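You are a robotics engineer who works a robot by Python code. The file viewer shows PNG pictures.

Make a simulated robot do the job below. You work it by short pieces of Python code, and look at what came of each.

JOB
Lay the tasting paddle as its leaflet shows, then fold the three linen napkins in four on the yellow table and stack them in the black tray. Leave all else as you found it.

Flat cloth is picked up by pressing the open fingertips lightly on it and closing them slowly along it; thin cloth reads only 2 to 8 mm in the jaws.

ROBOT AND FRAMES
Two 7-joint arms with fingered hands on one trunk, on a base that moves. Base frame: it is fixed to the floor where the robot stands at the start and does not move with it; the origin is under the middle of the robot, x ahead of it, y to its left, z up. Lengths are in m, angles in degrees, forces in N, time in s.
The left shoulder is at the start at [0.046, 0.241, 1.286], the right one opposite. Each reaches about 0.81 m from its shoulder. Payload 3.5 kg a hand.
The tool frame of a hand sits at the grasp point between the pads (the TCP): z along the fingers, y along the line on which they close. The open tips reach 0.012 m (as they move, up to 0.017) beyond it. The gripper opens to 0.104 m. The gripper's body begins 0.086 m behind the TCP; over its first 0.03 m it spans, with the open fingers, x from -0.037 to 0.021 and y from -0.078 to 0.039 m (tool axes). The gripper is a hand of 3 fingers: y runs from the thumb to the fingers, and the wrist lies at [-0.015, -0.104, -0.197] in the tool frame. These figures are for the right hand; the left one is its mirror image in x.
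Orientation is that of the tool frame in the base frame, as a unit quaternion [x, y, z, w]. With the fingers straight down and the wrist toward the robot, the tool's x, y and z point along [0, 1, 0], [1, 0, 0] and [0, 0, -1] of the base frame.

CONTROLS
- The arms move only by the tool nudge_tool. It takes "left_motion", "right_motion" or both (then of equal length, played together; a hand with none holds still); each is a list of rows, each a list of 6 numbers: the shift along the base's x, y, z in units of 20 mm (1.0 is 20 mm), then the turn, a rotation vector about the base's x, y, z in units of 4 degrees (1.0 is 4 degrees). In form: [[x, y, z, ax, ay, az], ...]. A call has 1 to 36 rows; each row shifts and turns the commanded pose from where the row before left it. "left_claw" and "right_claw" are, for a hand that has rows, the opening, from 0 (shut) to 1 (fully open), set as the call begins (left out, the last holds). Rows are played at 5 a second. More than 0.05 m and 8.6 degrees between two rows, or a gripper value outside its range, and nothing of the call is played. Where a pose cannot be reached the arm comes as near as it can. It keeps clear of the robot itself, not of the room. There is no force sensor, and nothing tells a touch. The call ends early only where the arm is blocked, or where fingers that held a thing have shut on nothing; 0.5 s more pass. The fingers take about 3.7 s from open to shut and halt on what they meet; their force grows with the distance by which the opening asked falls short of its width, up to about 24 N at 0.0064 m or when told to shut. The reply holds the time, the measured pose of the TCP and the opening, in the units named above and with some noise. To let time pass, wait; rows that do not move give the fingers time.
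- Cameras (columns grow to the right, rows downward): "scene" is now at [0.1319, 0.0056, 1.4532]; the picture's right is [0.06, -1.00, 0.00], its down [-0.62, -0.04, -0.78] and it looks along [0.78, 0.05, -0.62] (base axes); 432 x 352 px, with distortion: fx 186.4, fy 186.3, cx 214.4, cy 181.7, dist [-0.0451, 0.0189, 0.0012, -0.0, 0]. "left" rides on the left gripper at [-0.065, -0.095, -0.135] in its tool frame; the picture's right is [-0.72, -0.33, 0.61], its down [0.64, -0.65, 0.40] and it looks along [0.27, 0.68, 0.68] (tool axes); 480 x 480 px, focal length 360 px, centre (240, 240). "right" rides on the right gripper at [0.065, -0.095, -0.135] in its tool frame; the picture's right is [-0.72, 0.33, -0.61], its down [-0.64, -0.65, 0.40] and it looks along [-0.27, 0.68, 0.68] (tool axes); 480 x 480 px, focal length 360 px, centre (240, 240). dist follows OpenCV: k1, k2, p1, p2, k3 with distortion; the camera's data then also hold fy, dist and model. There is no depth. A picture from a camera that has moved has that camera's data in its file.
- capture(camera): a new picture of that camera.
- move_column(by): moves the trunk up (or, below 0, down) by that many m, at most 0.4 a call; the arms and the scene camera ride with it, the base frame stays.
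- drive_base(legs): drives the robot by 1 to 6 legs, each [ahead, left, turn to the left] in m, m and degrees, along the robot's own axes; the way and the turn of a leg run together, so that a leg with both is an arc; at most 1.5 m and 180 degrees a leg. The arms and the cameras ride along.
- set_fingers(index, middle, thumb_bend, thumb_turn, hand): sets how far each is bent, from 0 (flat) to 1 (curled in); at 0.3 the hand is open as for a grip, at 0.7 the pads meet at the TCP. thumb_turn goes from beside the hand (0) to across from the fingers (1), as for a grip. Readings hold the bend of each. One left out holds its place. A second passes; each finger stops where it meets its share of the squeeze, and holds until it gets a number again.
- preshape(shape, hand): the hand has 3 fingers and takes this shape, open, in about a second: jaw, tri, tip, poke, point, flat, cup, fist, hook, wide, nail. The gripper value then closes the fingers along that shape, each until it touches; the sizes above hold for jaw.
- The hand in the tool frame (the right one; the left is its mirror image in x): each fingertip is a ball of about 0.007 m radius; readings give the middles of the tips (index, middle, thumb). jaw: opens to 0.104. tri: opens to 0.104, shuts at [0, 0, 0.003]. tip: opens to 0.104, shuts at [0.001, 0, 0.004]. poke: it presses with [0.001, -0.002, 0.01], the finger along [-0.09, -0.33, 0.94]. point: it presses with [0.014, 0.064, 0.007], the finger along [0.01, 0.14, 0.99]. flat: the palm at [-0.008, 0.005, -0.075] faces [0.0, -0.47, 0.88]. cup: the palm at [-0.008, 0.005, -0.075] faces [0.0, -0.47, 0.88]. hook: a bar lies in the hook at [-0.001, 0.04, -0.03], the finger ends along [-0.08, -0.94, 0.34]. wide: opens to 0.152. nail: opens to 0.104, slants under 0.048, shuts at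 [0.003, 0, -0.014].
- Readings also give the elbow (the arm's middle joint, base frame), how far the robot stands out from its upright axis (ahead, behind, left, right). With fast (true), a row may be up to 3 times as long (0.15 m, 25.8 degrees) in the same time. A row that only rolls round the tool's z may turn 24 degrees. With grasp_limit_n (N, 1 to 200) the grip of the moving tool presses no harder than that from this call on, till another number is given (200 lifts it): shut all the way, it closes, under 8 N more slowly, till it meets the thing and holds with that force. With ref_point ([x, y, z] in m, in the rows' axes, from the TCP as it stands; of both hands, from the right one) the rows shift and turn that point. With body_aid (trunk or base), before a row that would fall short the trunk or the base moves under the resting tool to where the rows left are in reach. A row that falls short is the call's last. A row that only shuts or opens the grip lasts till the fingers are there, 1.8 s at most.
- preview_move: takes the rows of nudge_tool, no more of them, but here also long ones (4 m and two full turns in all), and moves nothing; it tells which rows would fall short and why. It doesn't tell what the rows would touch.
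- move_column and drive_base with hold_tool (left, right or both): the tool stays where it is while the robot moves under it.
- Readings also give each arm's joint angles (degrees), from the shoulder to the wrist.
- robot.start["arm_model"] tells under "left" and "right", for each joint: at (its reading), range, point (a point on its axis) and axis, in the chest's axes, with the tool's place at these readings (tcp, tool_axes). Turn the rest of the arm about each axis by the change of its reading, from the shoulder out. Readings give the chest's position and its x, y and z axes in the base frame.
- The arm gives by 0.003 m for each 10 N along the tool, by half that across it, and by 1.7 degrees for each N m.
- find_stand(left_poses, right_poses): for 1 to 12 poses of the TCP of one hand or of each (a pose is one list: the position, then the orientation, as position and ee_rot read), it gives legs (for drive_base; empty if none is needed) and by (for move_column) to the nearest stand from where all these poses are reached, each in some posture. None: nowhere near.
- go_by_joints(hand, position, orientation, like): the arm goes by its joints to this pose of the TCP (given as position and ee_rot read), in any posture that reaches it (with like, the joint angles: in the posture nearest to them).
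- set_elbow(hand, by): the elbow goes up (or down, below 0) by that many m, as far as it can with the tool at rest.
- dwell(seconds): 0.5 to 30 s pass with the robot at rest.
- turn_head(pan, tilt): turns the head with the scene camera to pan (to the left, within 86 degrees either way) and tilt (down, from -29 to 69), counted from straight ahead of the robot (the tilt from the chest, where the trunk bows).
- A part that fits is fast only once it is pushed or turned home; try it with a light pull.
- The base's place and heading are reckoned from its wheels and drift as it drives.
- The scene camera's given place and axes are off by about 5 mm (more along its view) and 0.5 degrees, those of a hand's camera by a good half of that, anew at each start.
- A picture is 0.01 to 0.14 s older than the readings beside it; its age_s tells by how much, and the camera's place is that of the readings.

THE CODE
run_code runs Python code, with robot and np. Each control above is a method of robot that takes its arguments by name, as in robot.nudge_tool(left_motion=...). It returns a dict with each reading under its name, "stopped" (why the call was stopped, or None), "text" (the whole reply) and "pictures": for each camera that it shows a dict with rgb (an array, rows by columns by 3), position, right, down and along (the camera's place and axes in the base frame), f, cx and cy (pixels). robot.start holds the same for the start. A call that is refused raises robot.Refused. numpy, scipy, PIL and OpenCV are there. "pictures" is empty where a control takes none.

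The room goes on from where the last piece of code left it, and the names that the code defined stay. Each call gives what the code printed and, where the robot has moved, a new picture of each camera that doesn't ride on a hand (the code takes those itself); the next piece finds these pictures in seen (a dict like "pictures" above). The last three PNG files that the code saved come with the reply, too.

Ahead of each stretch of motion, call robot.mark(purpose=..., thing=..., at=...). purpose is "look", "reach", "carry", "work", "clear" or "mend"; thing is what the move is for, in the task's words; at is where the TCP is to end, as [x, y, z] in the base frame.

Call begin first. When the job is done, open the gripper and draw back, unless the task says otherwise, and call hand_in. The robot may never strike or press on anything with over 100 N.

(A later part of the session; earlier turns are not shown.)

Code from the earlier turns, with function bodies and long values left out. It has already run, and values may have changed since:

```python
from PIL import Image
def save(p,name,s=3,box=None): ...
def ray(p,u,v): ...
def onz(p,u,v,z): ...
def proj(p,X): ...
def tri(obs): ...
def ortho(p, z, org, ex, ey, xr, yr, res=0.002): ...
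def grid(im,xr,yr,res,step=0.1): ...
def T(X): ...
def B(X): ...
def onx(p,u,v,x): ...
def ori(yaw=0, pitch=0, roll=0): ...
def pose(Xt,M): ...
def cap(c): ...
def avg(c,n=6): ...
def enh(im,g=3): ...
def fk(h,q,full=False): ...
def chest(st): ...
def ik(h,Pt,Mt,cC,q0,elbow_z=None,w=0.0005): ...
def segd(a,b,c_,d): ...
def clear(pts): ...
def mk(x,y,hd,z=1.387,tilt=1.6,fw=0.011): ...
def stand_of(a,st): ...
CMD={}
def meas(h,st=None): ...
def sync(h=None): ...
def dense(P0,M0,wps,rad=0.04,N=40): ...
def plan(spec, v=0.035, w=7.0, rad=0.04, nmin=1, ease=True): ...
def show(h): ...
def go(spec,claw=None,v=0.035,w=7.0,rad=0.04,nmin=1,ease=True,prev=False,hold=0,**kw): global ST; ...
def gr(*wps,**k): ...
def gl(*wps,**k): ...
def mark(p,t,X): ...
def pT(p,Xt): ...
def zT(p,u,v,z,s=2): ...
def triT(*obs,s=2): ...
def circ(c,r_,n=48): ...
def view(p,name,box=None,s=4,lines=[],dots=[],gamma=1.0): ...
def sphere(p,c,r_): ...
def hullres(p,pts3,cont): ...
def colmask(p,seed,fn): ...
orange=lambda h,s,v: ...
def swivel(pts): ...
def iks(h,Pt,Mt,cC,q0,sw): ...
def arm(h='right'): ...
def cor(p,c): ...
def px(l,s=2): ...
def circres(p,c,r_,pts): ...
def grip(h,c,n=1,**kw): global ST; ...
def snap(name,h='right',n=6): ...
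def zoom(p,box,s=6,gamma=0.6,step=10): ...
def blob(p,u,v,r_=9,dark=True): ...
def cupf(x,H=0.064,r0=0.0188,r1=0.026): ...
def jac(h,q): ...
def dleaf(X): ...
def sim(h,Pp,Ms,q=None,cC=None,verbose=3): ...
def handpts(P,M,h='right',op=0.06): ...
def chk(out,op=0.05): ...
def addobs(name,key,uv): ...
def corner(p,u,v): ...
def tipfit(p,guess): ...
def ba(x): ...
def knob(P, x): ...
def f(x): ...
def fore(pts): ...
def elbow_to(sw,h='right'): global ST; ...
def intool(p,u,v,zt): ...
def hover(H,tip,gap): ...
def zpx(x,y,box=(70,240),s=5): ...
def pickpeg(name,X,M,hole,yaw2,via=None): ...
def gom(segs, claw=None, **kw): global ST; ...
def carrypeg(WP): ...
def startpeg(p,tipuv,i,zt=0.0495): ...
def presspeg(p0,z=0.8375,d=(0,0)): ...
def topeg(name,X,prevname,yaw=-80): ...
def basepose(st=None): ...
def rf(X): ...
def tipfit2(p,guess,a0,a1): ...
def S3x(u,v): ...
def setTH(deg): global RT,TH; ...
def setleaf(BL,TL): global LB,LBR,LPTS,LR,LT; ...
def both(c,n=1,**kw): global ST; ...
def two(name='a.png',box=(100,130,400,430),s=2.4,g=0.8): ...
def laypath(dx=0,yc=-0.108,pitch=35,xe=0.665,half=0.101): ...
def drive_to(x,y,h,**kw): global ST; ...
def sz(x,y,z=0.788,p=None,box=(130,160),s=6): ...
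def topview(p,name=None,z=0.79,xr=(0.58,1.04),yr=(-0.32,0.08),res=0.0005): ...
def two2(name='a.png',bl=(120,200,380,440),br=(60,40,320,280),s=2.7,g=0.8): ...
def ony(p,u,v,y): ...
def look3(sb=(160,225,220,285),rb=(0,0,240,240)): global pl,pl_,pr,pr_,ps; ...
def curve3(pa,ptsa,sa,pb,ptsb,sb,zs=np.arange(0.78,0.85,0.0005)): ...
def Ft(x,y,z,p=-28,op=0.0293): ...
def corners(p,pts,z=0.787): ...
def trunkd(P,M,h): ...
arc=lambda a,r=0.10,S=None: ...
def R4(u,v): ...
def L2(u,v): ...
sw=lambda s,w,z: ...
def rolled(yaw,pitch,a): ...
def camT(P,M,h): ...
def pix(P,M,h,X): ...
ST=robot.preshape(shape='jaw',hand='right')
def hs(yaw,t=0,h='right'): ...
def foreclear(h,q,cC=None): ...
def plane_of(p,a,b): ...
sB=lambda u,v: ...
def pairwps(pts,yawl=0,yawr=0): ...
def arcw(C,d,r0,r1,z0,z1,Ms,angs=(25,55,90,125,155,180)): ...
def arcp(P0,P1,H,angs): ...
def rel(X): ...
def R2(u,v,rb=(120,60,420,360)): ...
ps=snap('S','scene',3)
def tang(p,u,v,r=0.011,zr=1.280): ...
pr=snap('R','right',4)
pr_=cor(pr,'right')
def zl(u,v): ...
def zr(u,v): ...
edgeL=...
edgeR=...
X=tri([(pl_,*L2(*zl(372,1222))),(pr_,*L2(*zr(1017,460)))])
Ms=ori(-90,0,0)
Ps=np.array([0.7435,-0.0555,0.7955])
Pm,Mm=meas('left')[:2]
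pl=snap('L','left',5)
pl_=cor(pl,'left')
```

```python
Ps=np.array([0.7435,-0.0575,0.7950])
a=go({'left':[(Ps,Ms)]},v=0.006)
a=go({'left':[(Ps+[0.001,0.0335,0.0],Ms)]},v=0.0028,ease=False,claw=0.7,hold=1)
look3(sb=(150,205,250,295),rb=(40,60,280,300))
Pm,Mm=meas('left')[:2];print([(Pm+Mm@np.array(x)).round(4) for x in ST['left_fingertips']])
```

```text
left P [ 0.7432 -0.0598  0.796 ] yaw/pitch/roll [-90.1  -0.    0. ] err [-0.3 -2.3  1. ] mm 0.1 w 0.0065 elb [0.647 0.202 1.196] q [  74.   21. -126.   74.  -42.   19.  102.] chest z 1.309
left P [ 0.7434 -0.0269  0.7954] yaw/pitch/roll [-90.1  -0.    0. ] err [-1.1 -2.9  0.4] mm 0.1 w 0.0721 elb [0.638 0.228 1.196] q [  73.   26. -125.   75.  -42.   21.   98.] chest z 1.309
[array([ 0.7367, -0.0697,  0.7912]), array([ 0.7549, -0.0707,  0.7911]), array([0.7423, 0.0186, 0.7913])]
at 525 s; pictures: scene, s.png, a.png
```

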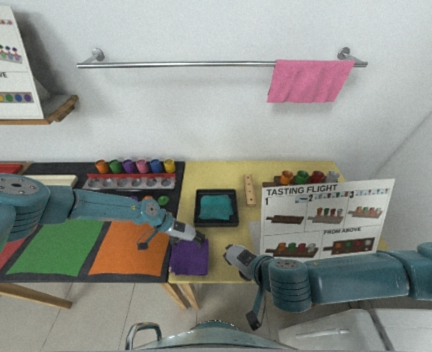

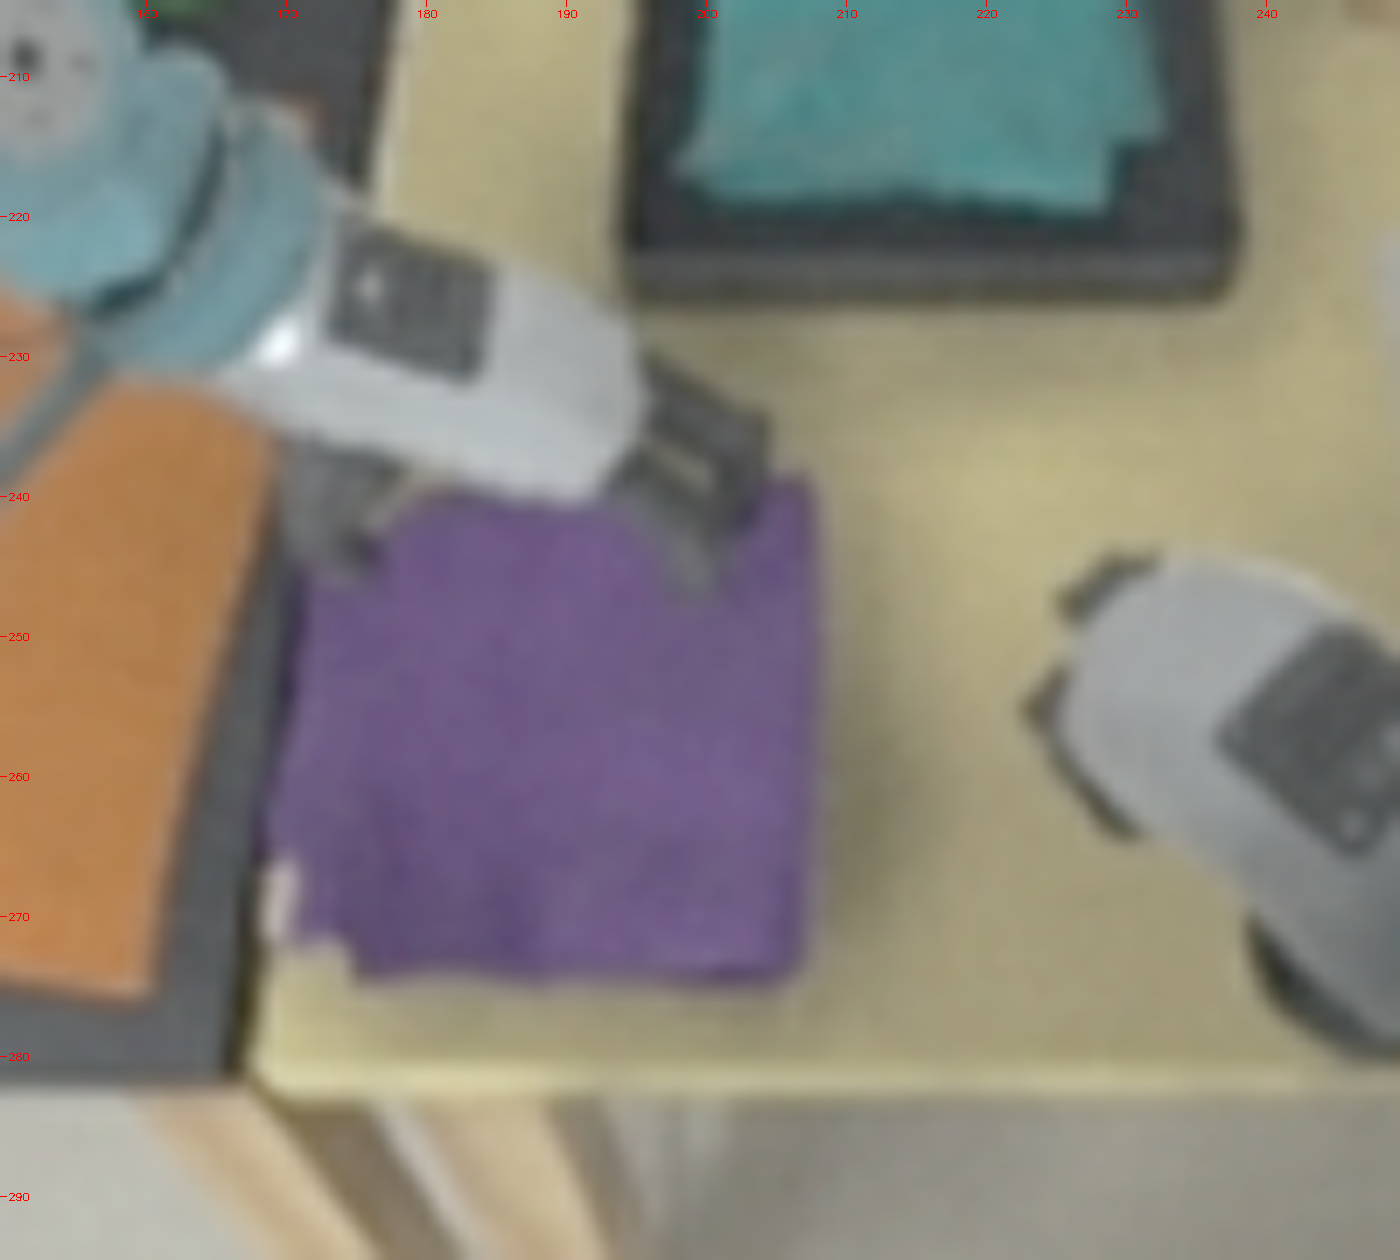

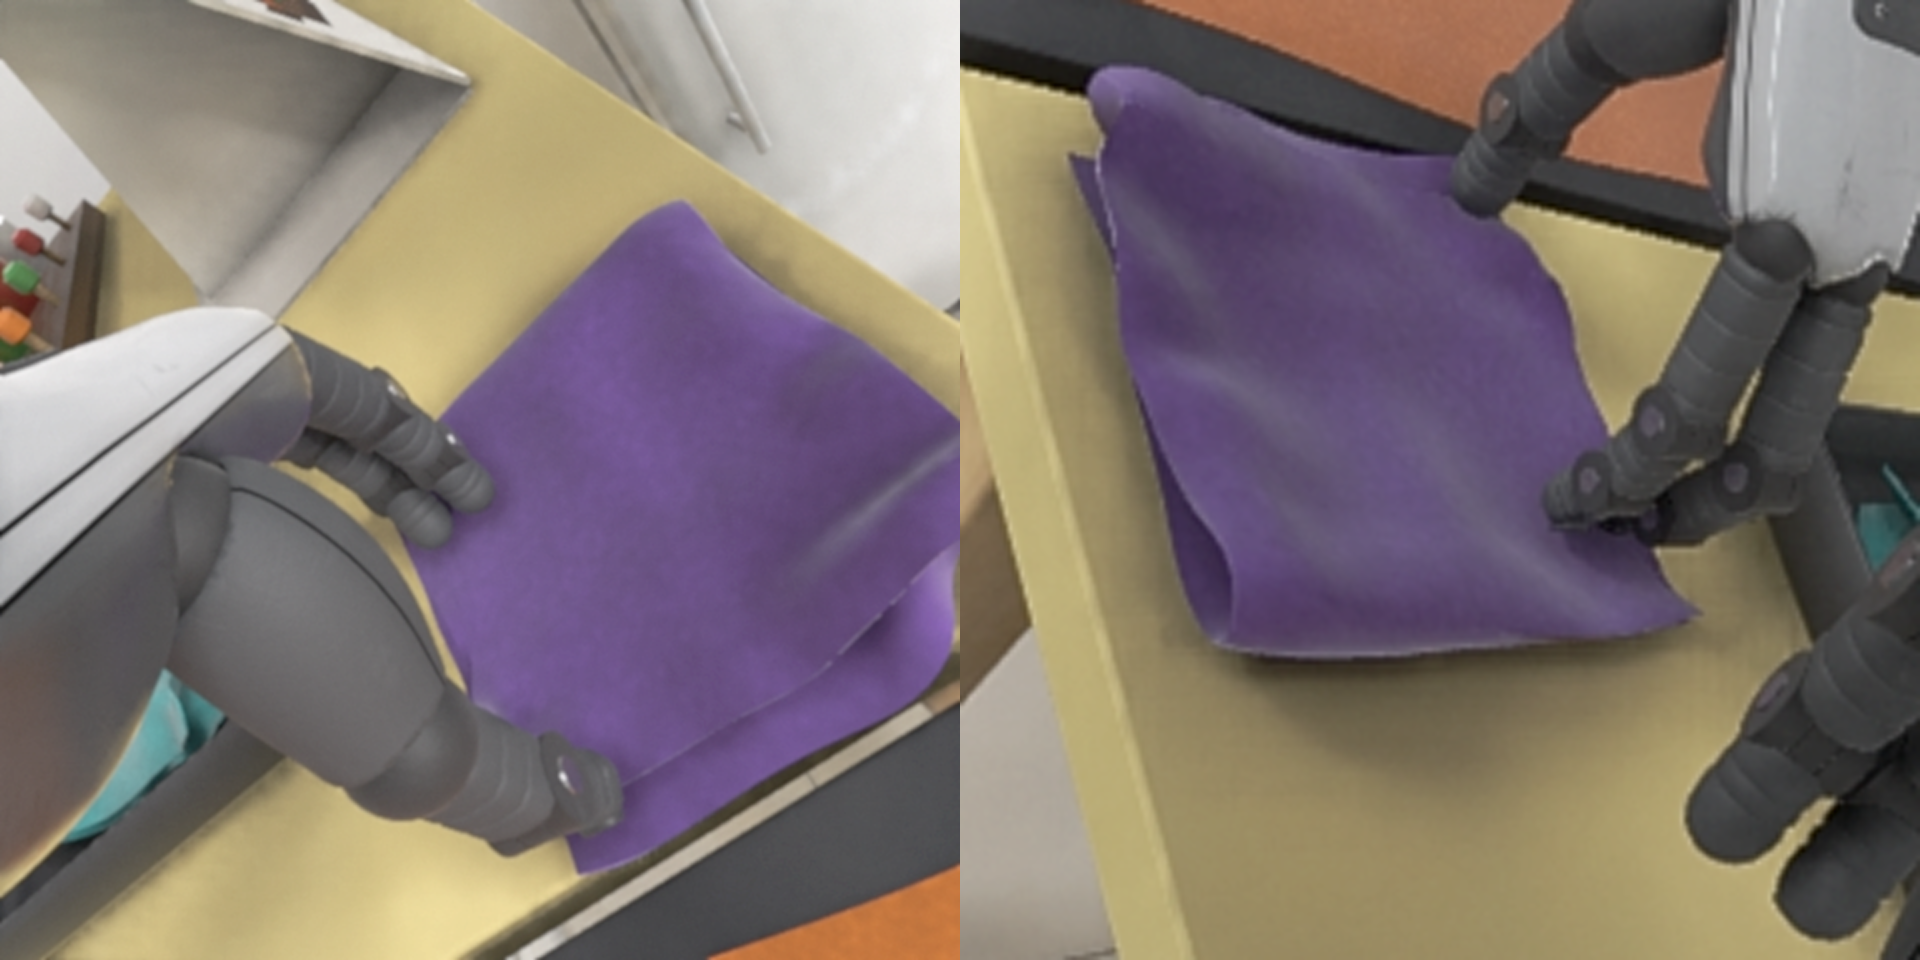

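```python
Pl,Ml=CMD['left']
Msp=ori(-91,-2,0);Psp=np.array([0.7015,-0.0795,0.7895])
mark('reach','folded purple napkin',Psp)
a=go({'left':[(Pl+[0,0.001,0.02],Ml)]},v=0.008)
a=go({'left':[(np.array([0.72,-0.05,0.835]),Ml),(Psp+[0,0,0.034],Msp)]},claw=0.47,v=0.012,rad=0.02)
look3(sb=(150,205,250,295),rb=(40,60,280,300))
Pm,Mm=meas('left')[:2];print([(Pm+Mm@np.array(x)).round(4) for x in ST['left_fingertips']])
```

```text
left P [ 0.7437 -0.0251  0.8154] yaw/pitch/roll [-90.1  -0.    0. ] err [-0.8 -2.1  0.4] mm 0.1 w 0.0721 elb [0.643 0.234 1.215] q [  78.   27. -127.   80.  -42.   20.  100.] chest z 1.309
left P [ 0.7012 -0.0819  0.8244] yaw/pitch/roll [-91.  -2.   0.] err [-0.3 -2.4  0.9] mm 0.0 w 0.0489 elb [0.67  0.175 1.25 ] q [  86.   15. -141.   89.  -40.    5.  114.] chest z 1.309
[array([ 0.6942, -0.1138,  0.8188]), array([ 0.7115, -0.1135,  0.8194]), array([ 0.7018, -0.0494,  0.8223])]
at 528 s; pictures: scene, s.png, a.png
```

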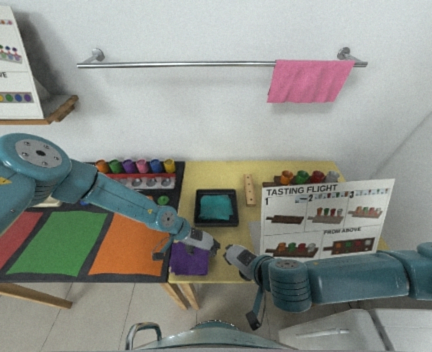

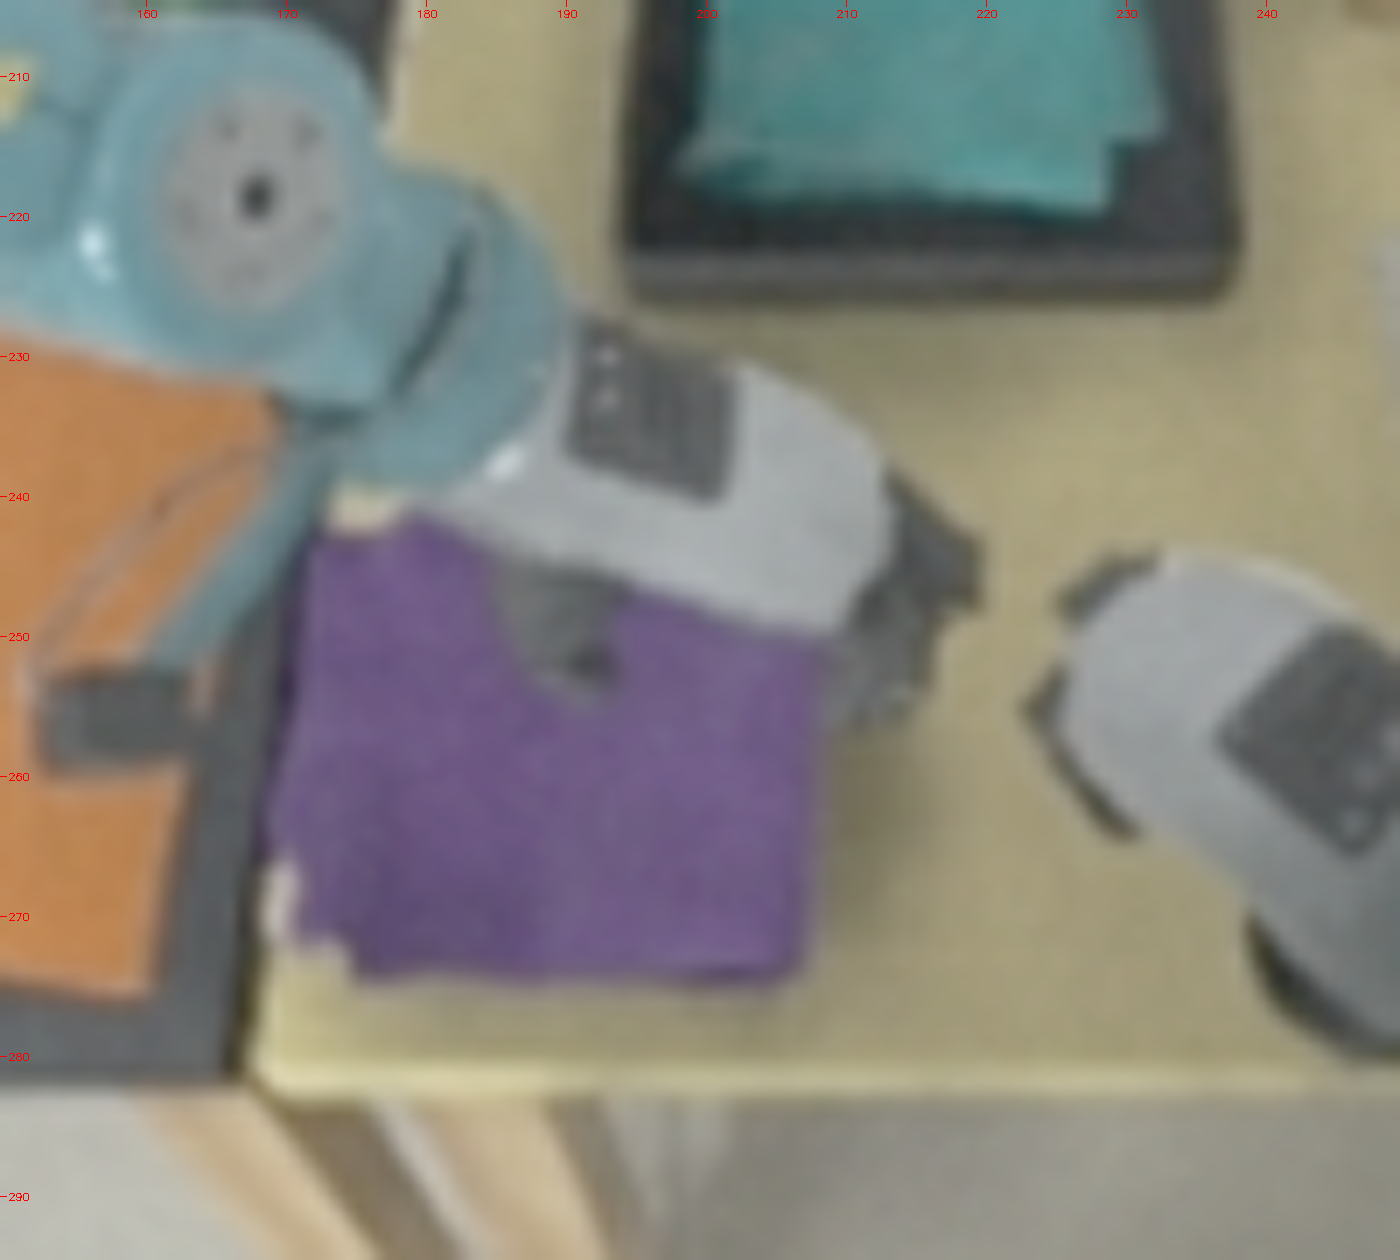

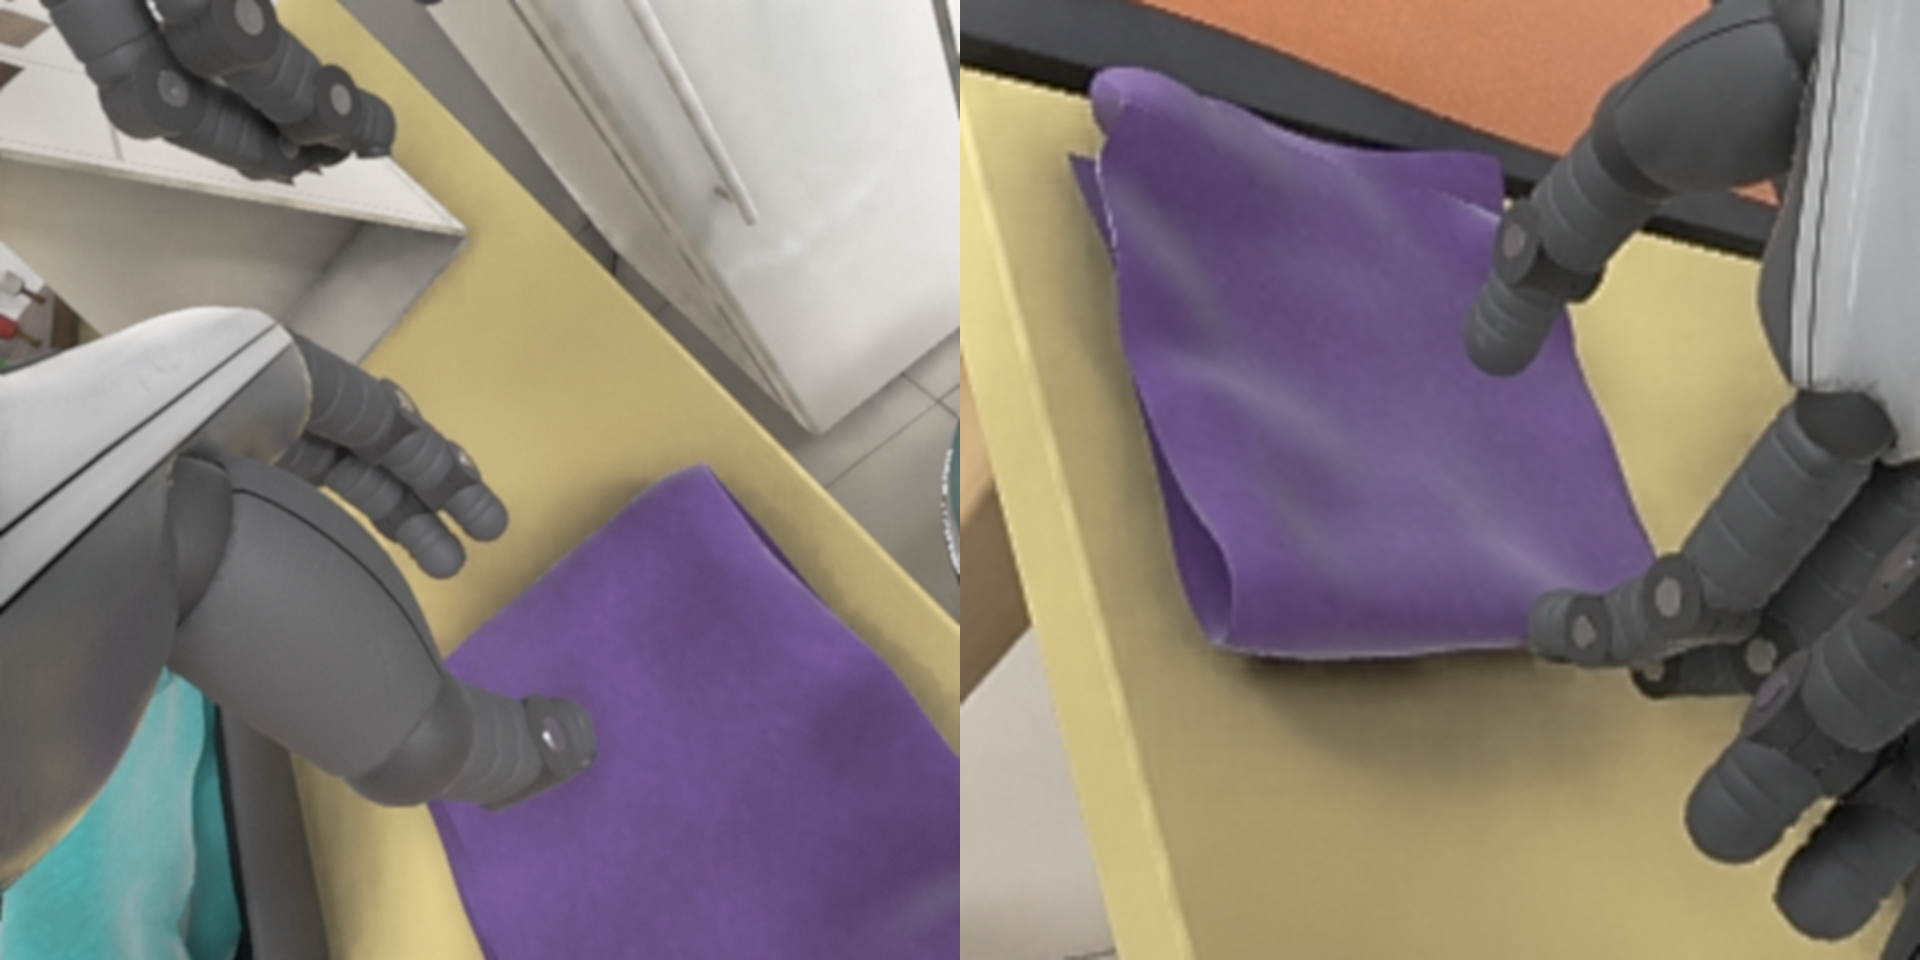

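```python
corners(pl_,{'spF':(706,465),'sp':(560,560),'sp2':(450,655)},0.793)
Psp=np.array([0.7025,-0.0800,0.7886])
a=go({'left':[(Psp+[0,0,0.008],Msp),(Psp,Msp)]},v=0.008,rad=0.003)
yl_=Msp[:,1].copy();yl_[2]=0
a=go({'left':[(Psp+[0,0,0.0008]-0.021*yl_,ori(-91,-1,0))]},v=0.0027,ease=False,claw=0,grasp_limit_n=13,hold=2)
look3(sb=(150,205,250,295),rb=(40,60,280,300))
Pm,Mm=meas('left')[:2];print([(Pm+Mm@np.array(x)).round(4) for x in ST['left_fingertips']])
```

```text
spF [ 0.6432 -0.0979  0.793 ]
sp [ 0.6914 -0.1047  0.793 ]
sp2 [ 0.7369 -0.104   0.793 ]
left P [ 0.7022 -0.0837  0.7917] yaw/pitch/roll [-91.1  -1.6   0.1] err [-0.3 -3.7  3.1] mm 0.4 w 0.0486 elb [0.661 0.174 1.214] q [  79.   15. -138.   82.  -41.    8.  110.] chest z 1.3091
left P [ 0.7031 -0.0636  0.7932] yaw/pitch/roll [-91.3  -0.8   0.2] err [ 0.2 -4.6  3.8] mm 0.4 w 0.0 elb [0.652 0.201 1.209] q [  77.   20. -134.   83.  -46.   10.  109.] chest z 1.3096
[array([ 0.6969, -0.0734,  0.7878]), array([ 0.7146, -0.0697,  0.7875]), array([ 0.7035, -0.0517,  0.7892])]
at 533 s; pictures: scene, s.png, a.png
```

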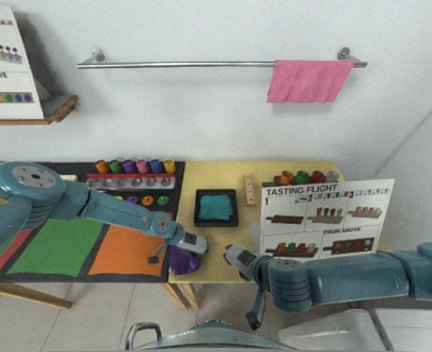

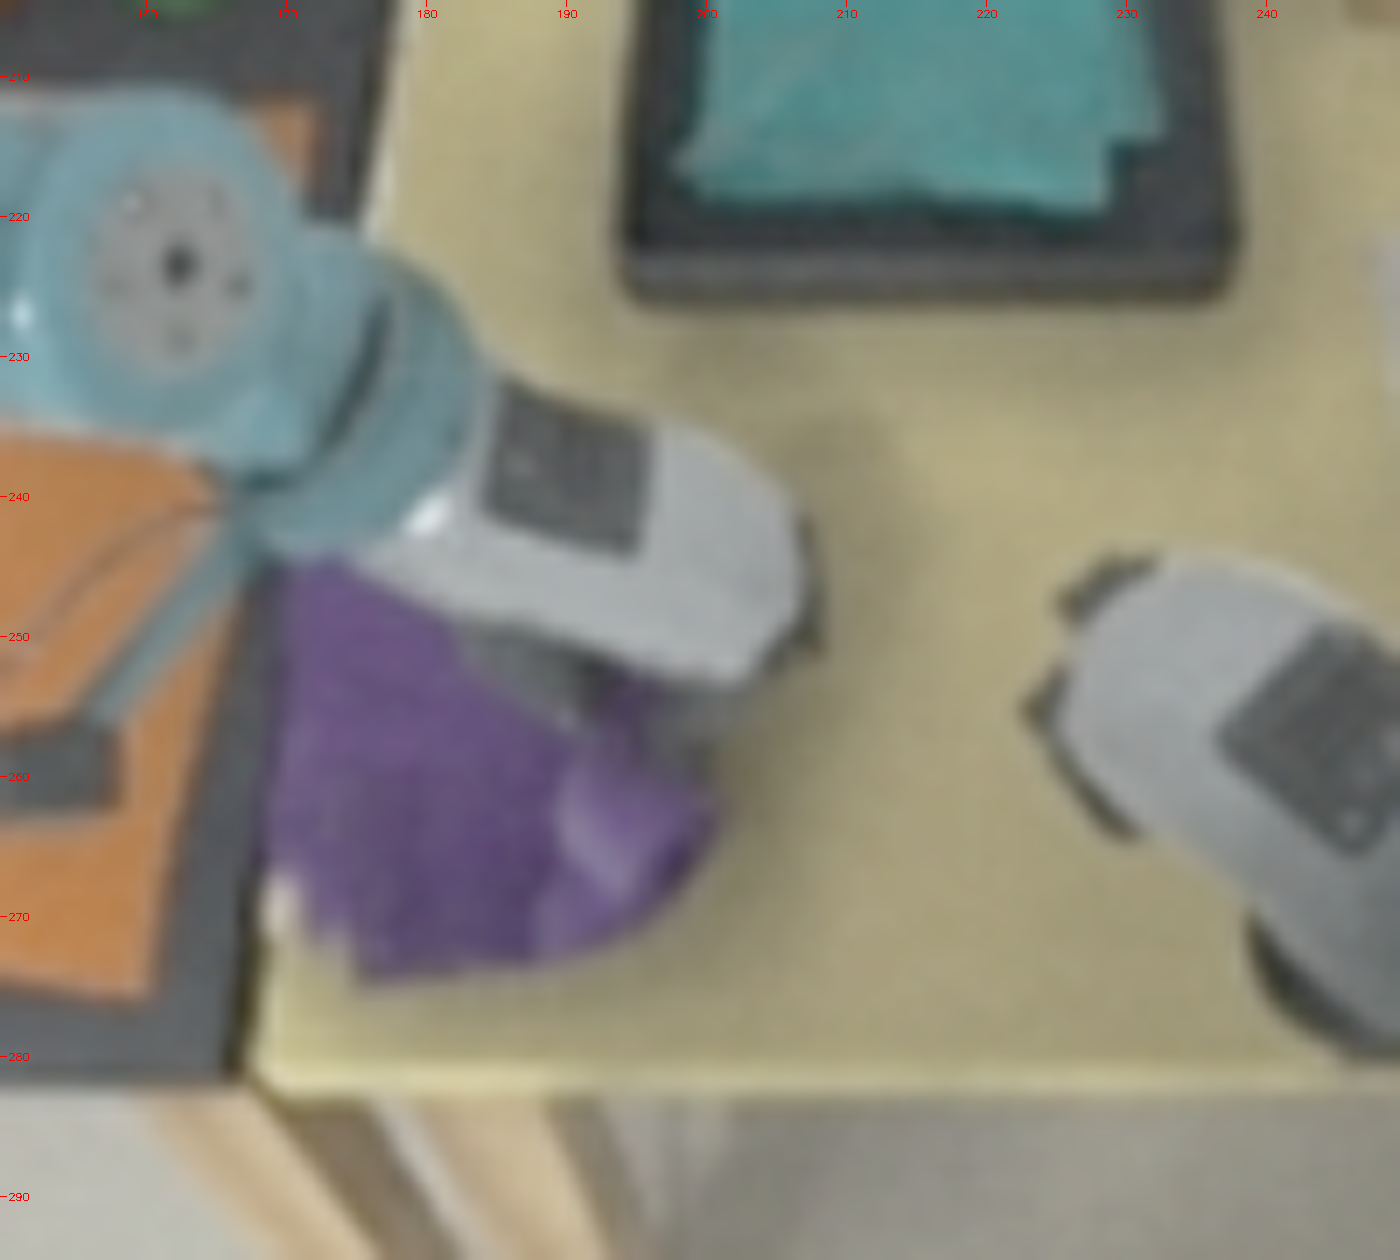

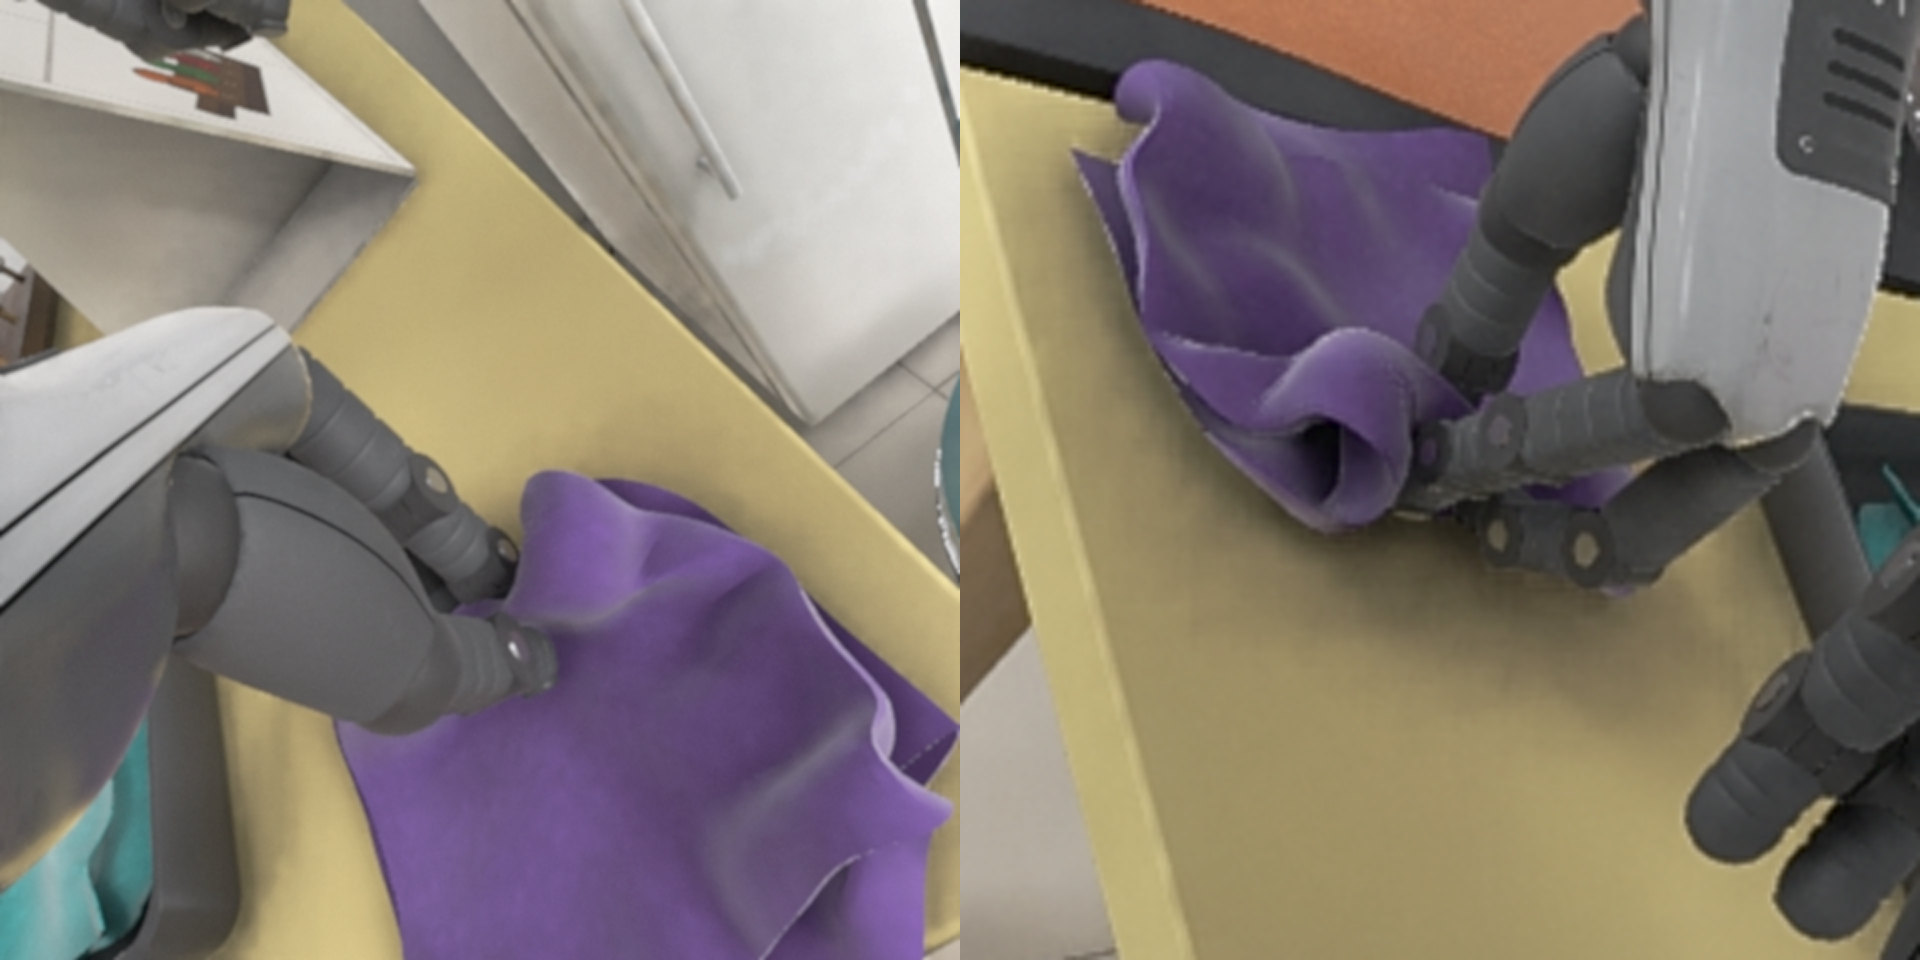

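```python
mark('carry','folded purple napkin into the black tray',(0.93,-0.131,0.82))
Pl,Ml=CMD['left']
a=gom([({'left':[(Pl+[0,-0.001,0.005],Ml)]},dict(v=0.002,ease=False)),({'left':[(Pl+[0,0.004,0.04],Ml)]},dict(v=0.008))],claw=0,grasp_limit_n=15)
look3(sb=(150,205,250,295),rb=(40,40,280,280))
print(np.round(ST['left_fingertips'],4))
```

```text
left P [ 0.7027 -0.0574  0.8303] yaw/pitch/roll [-91.1  -0.9   0.2] err [-0.2 -2.4  0.9] mm 0.2 w 0.0 elb [0.661 0.208 1.248] q [  86.   21. -138.   91.  -44.    8.  112.] chest z 1.3095
[[-0.0051  0.0053  0.0051]
 [ 0.0114  0.0047  0.0042]
 [ 0.0011 -0.0096  0.004 ]]
at 535 s; pictures: scene, s.png, a.png
```

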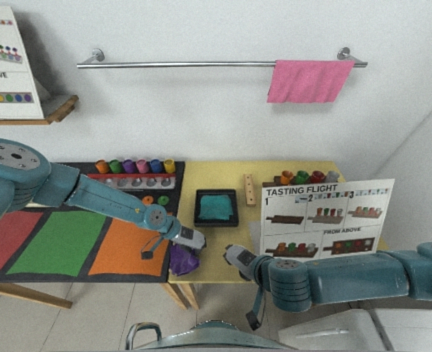

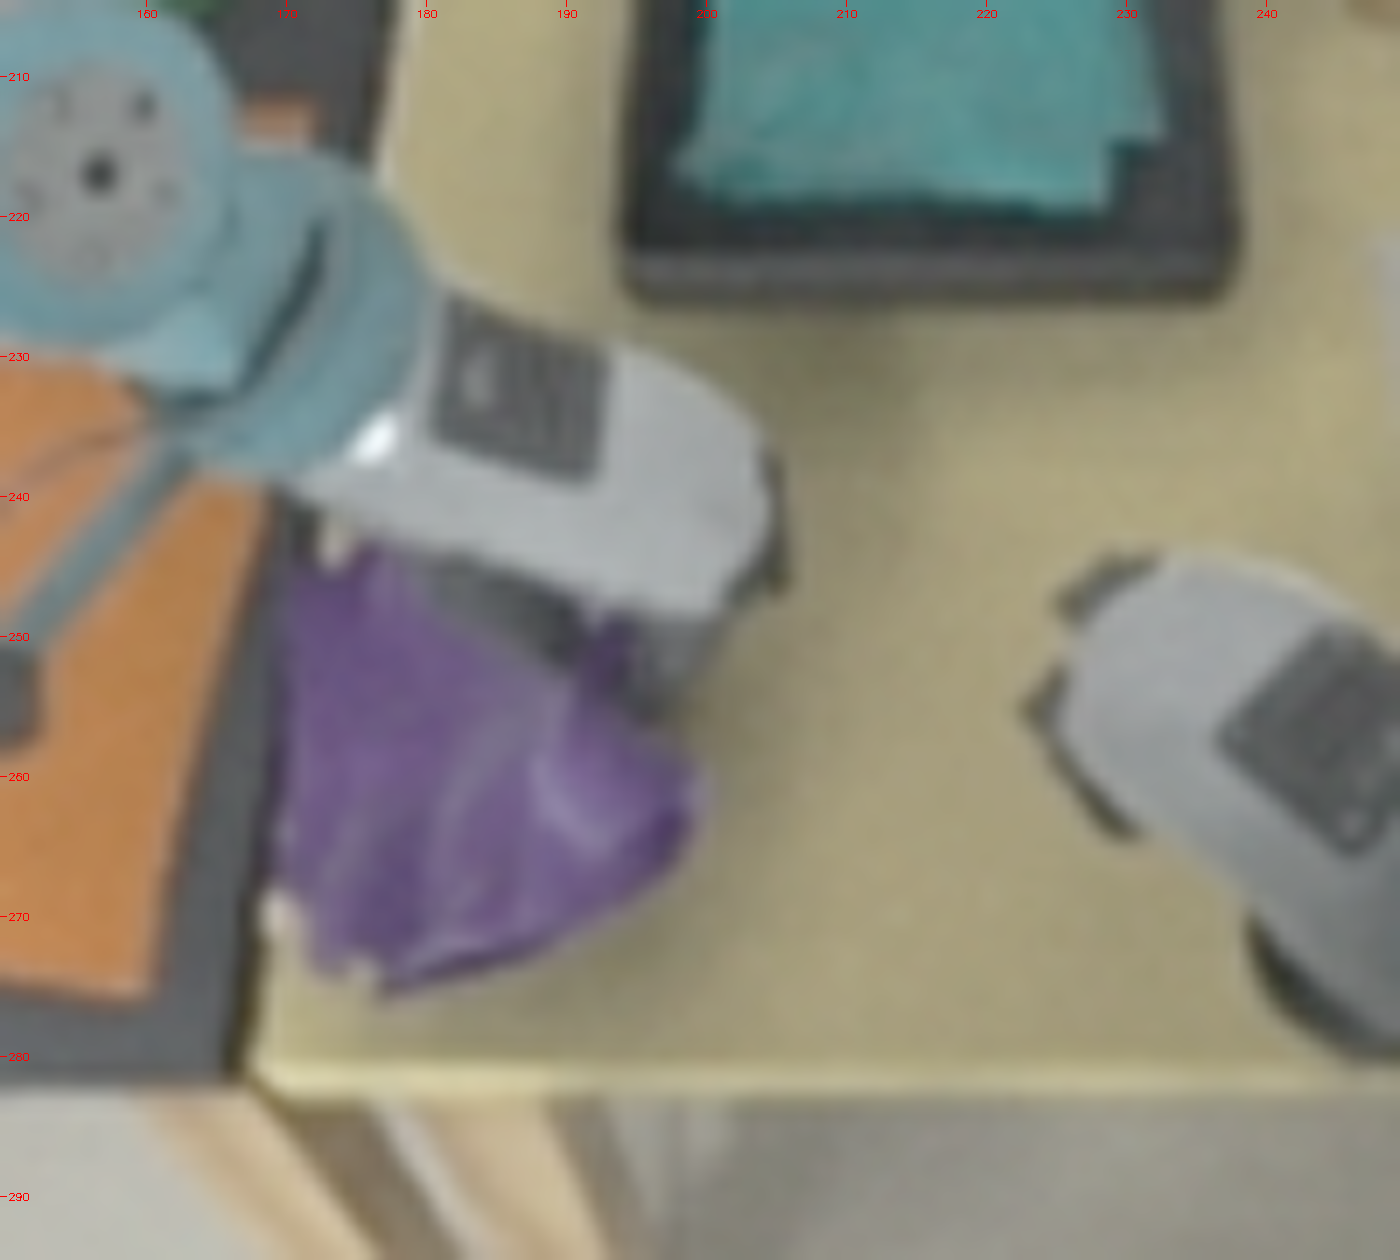

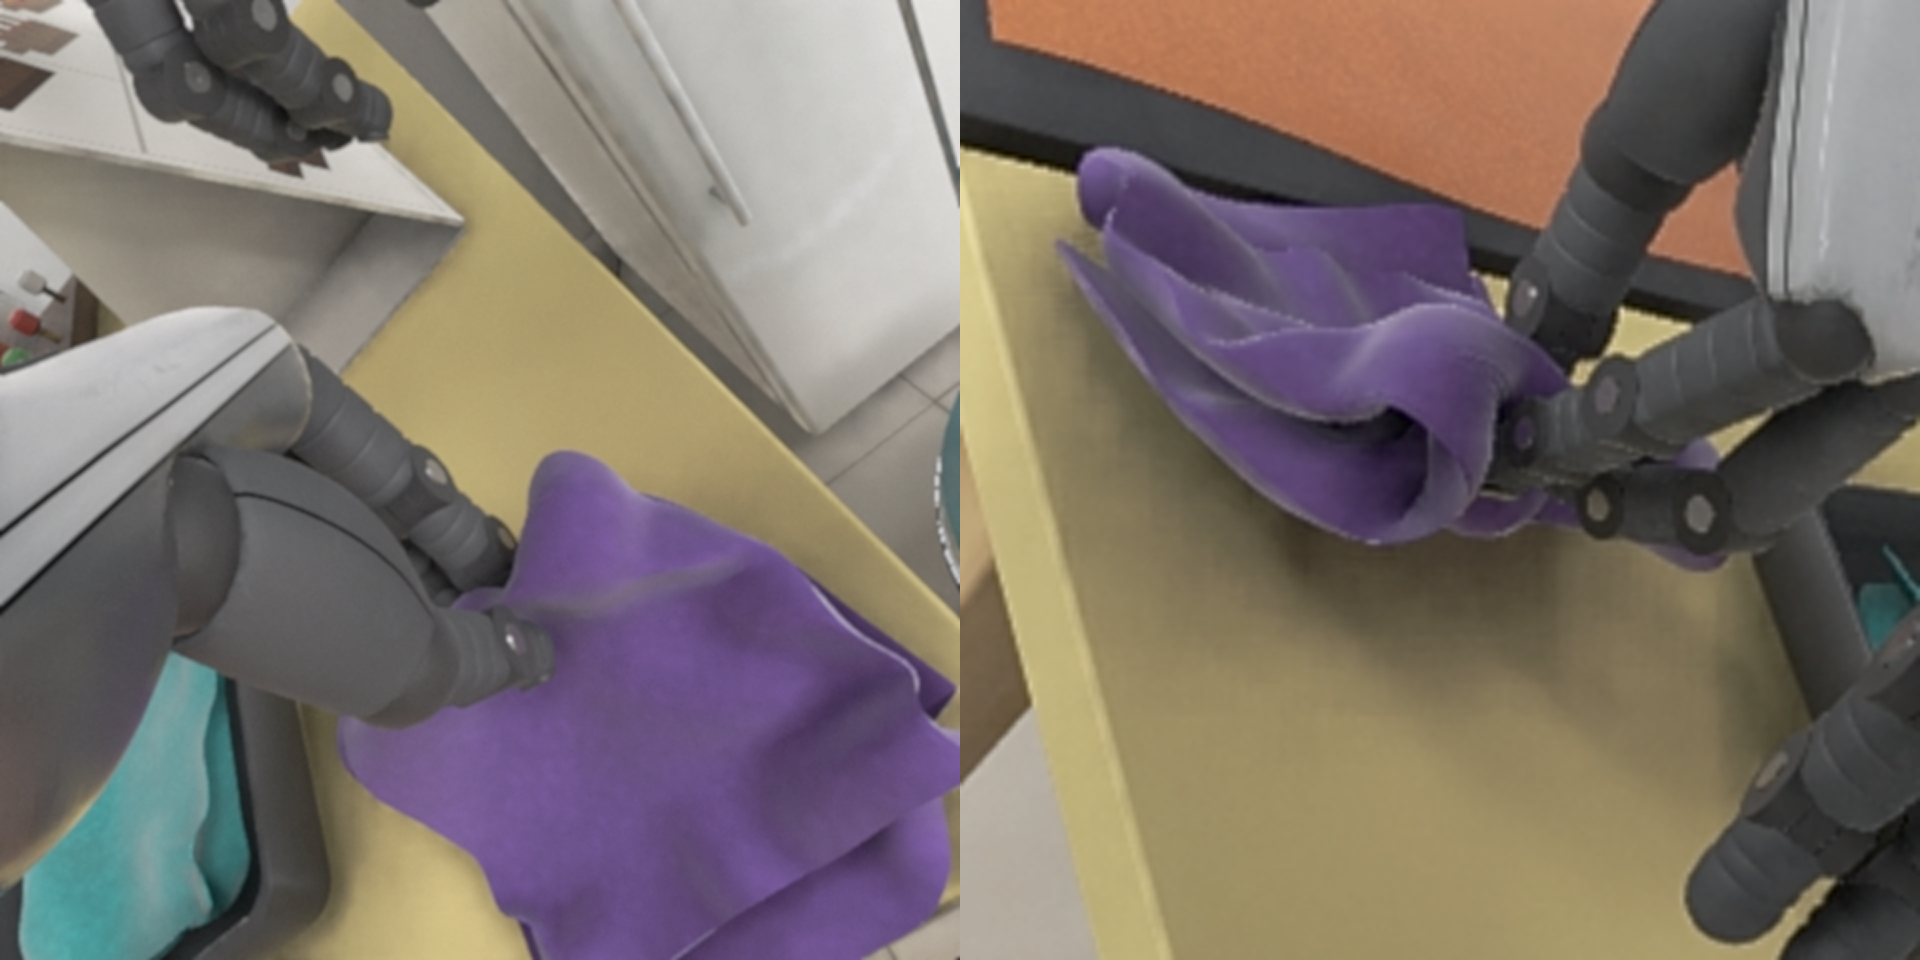

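```python
a=go({'left':[(np.array([0.705,-0.035,0.875]),Ml),(np.array([0.725,-0.035,0.93]),ori(-82,0,0))]},v=0.014,w=5,rad=0.03)
look3(sb=(150,195,250,285),rb=(0,0,320,320))
print(np.round(ST['left_fingertips'],4))
```

```text
left P [ 0.7246 -0.0379  0.9306] yaw/pitch/roll [-81.9   0.    0.1] err [-0.4 -2.9  0.6] mm 0.1 w 0.0 elb [0.658 0.231 1.345] q [ 106.   25. -146.  106.  -36.    4.  120.] chest z 1.3095
[[-0.0066  0.0051  0.005 ]
 [ 0.0114  0.0047  0.0042]
 [ 0.0011 -0.0096  0.004 ]]
at 537 s; pictures: scene, s.png, a.png
```

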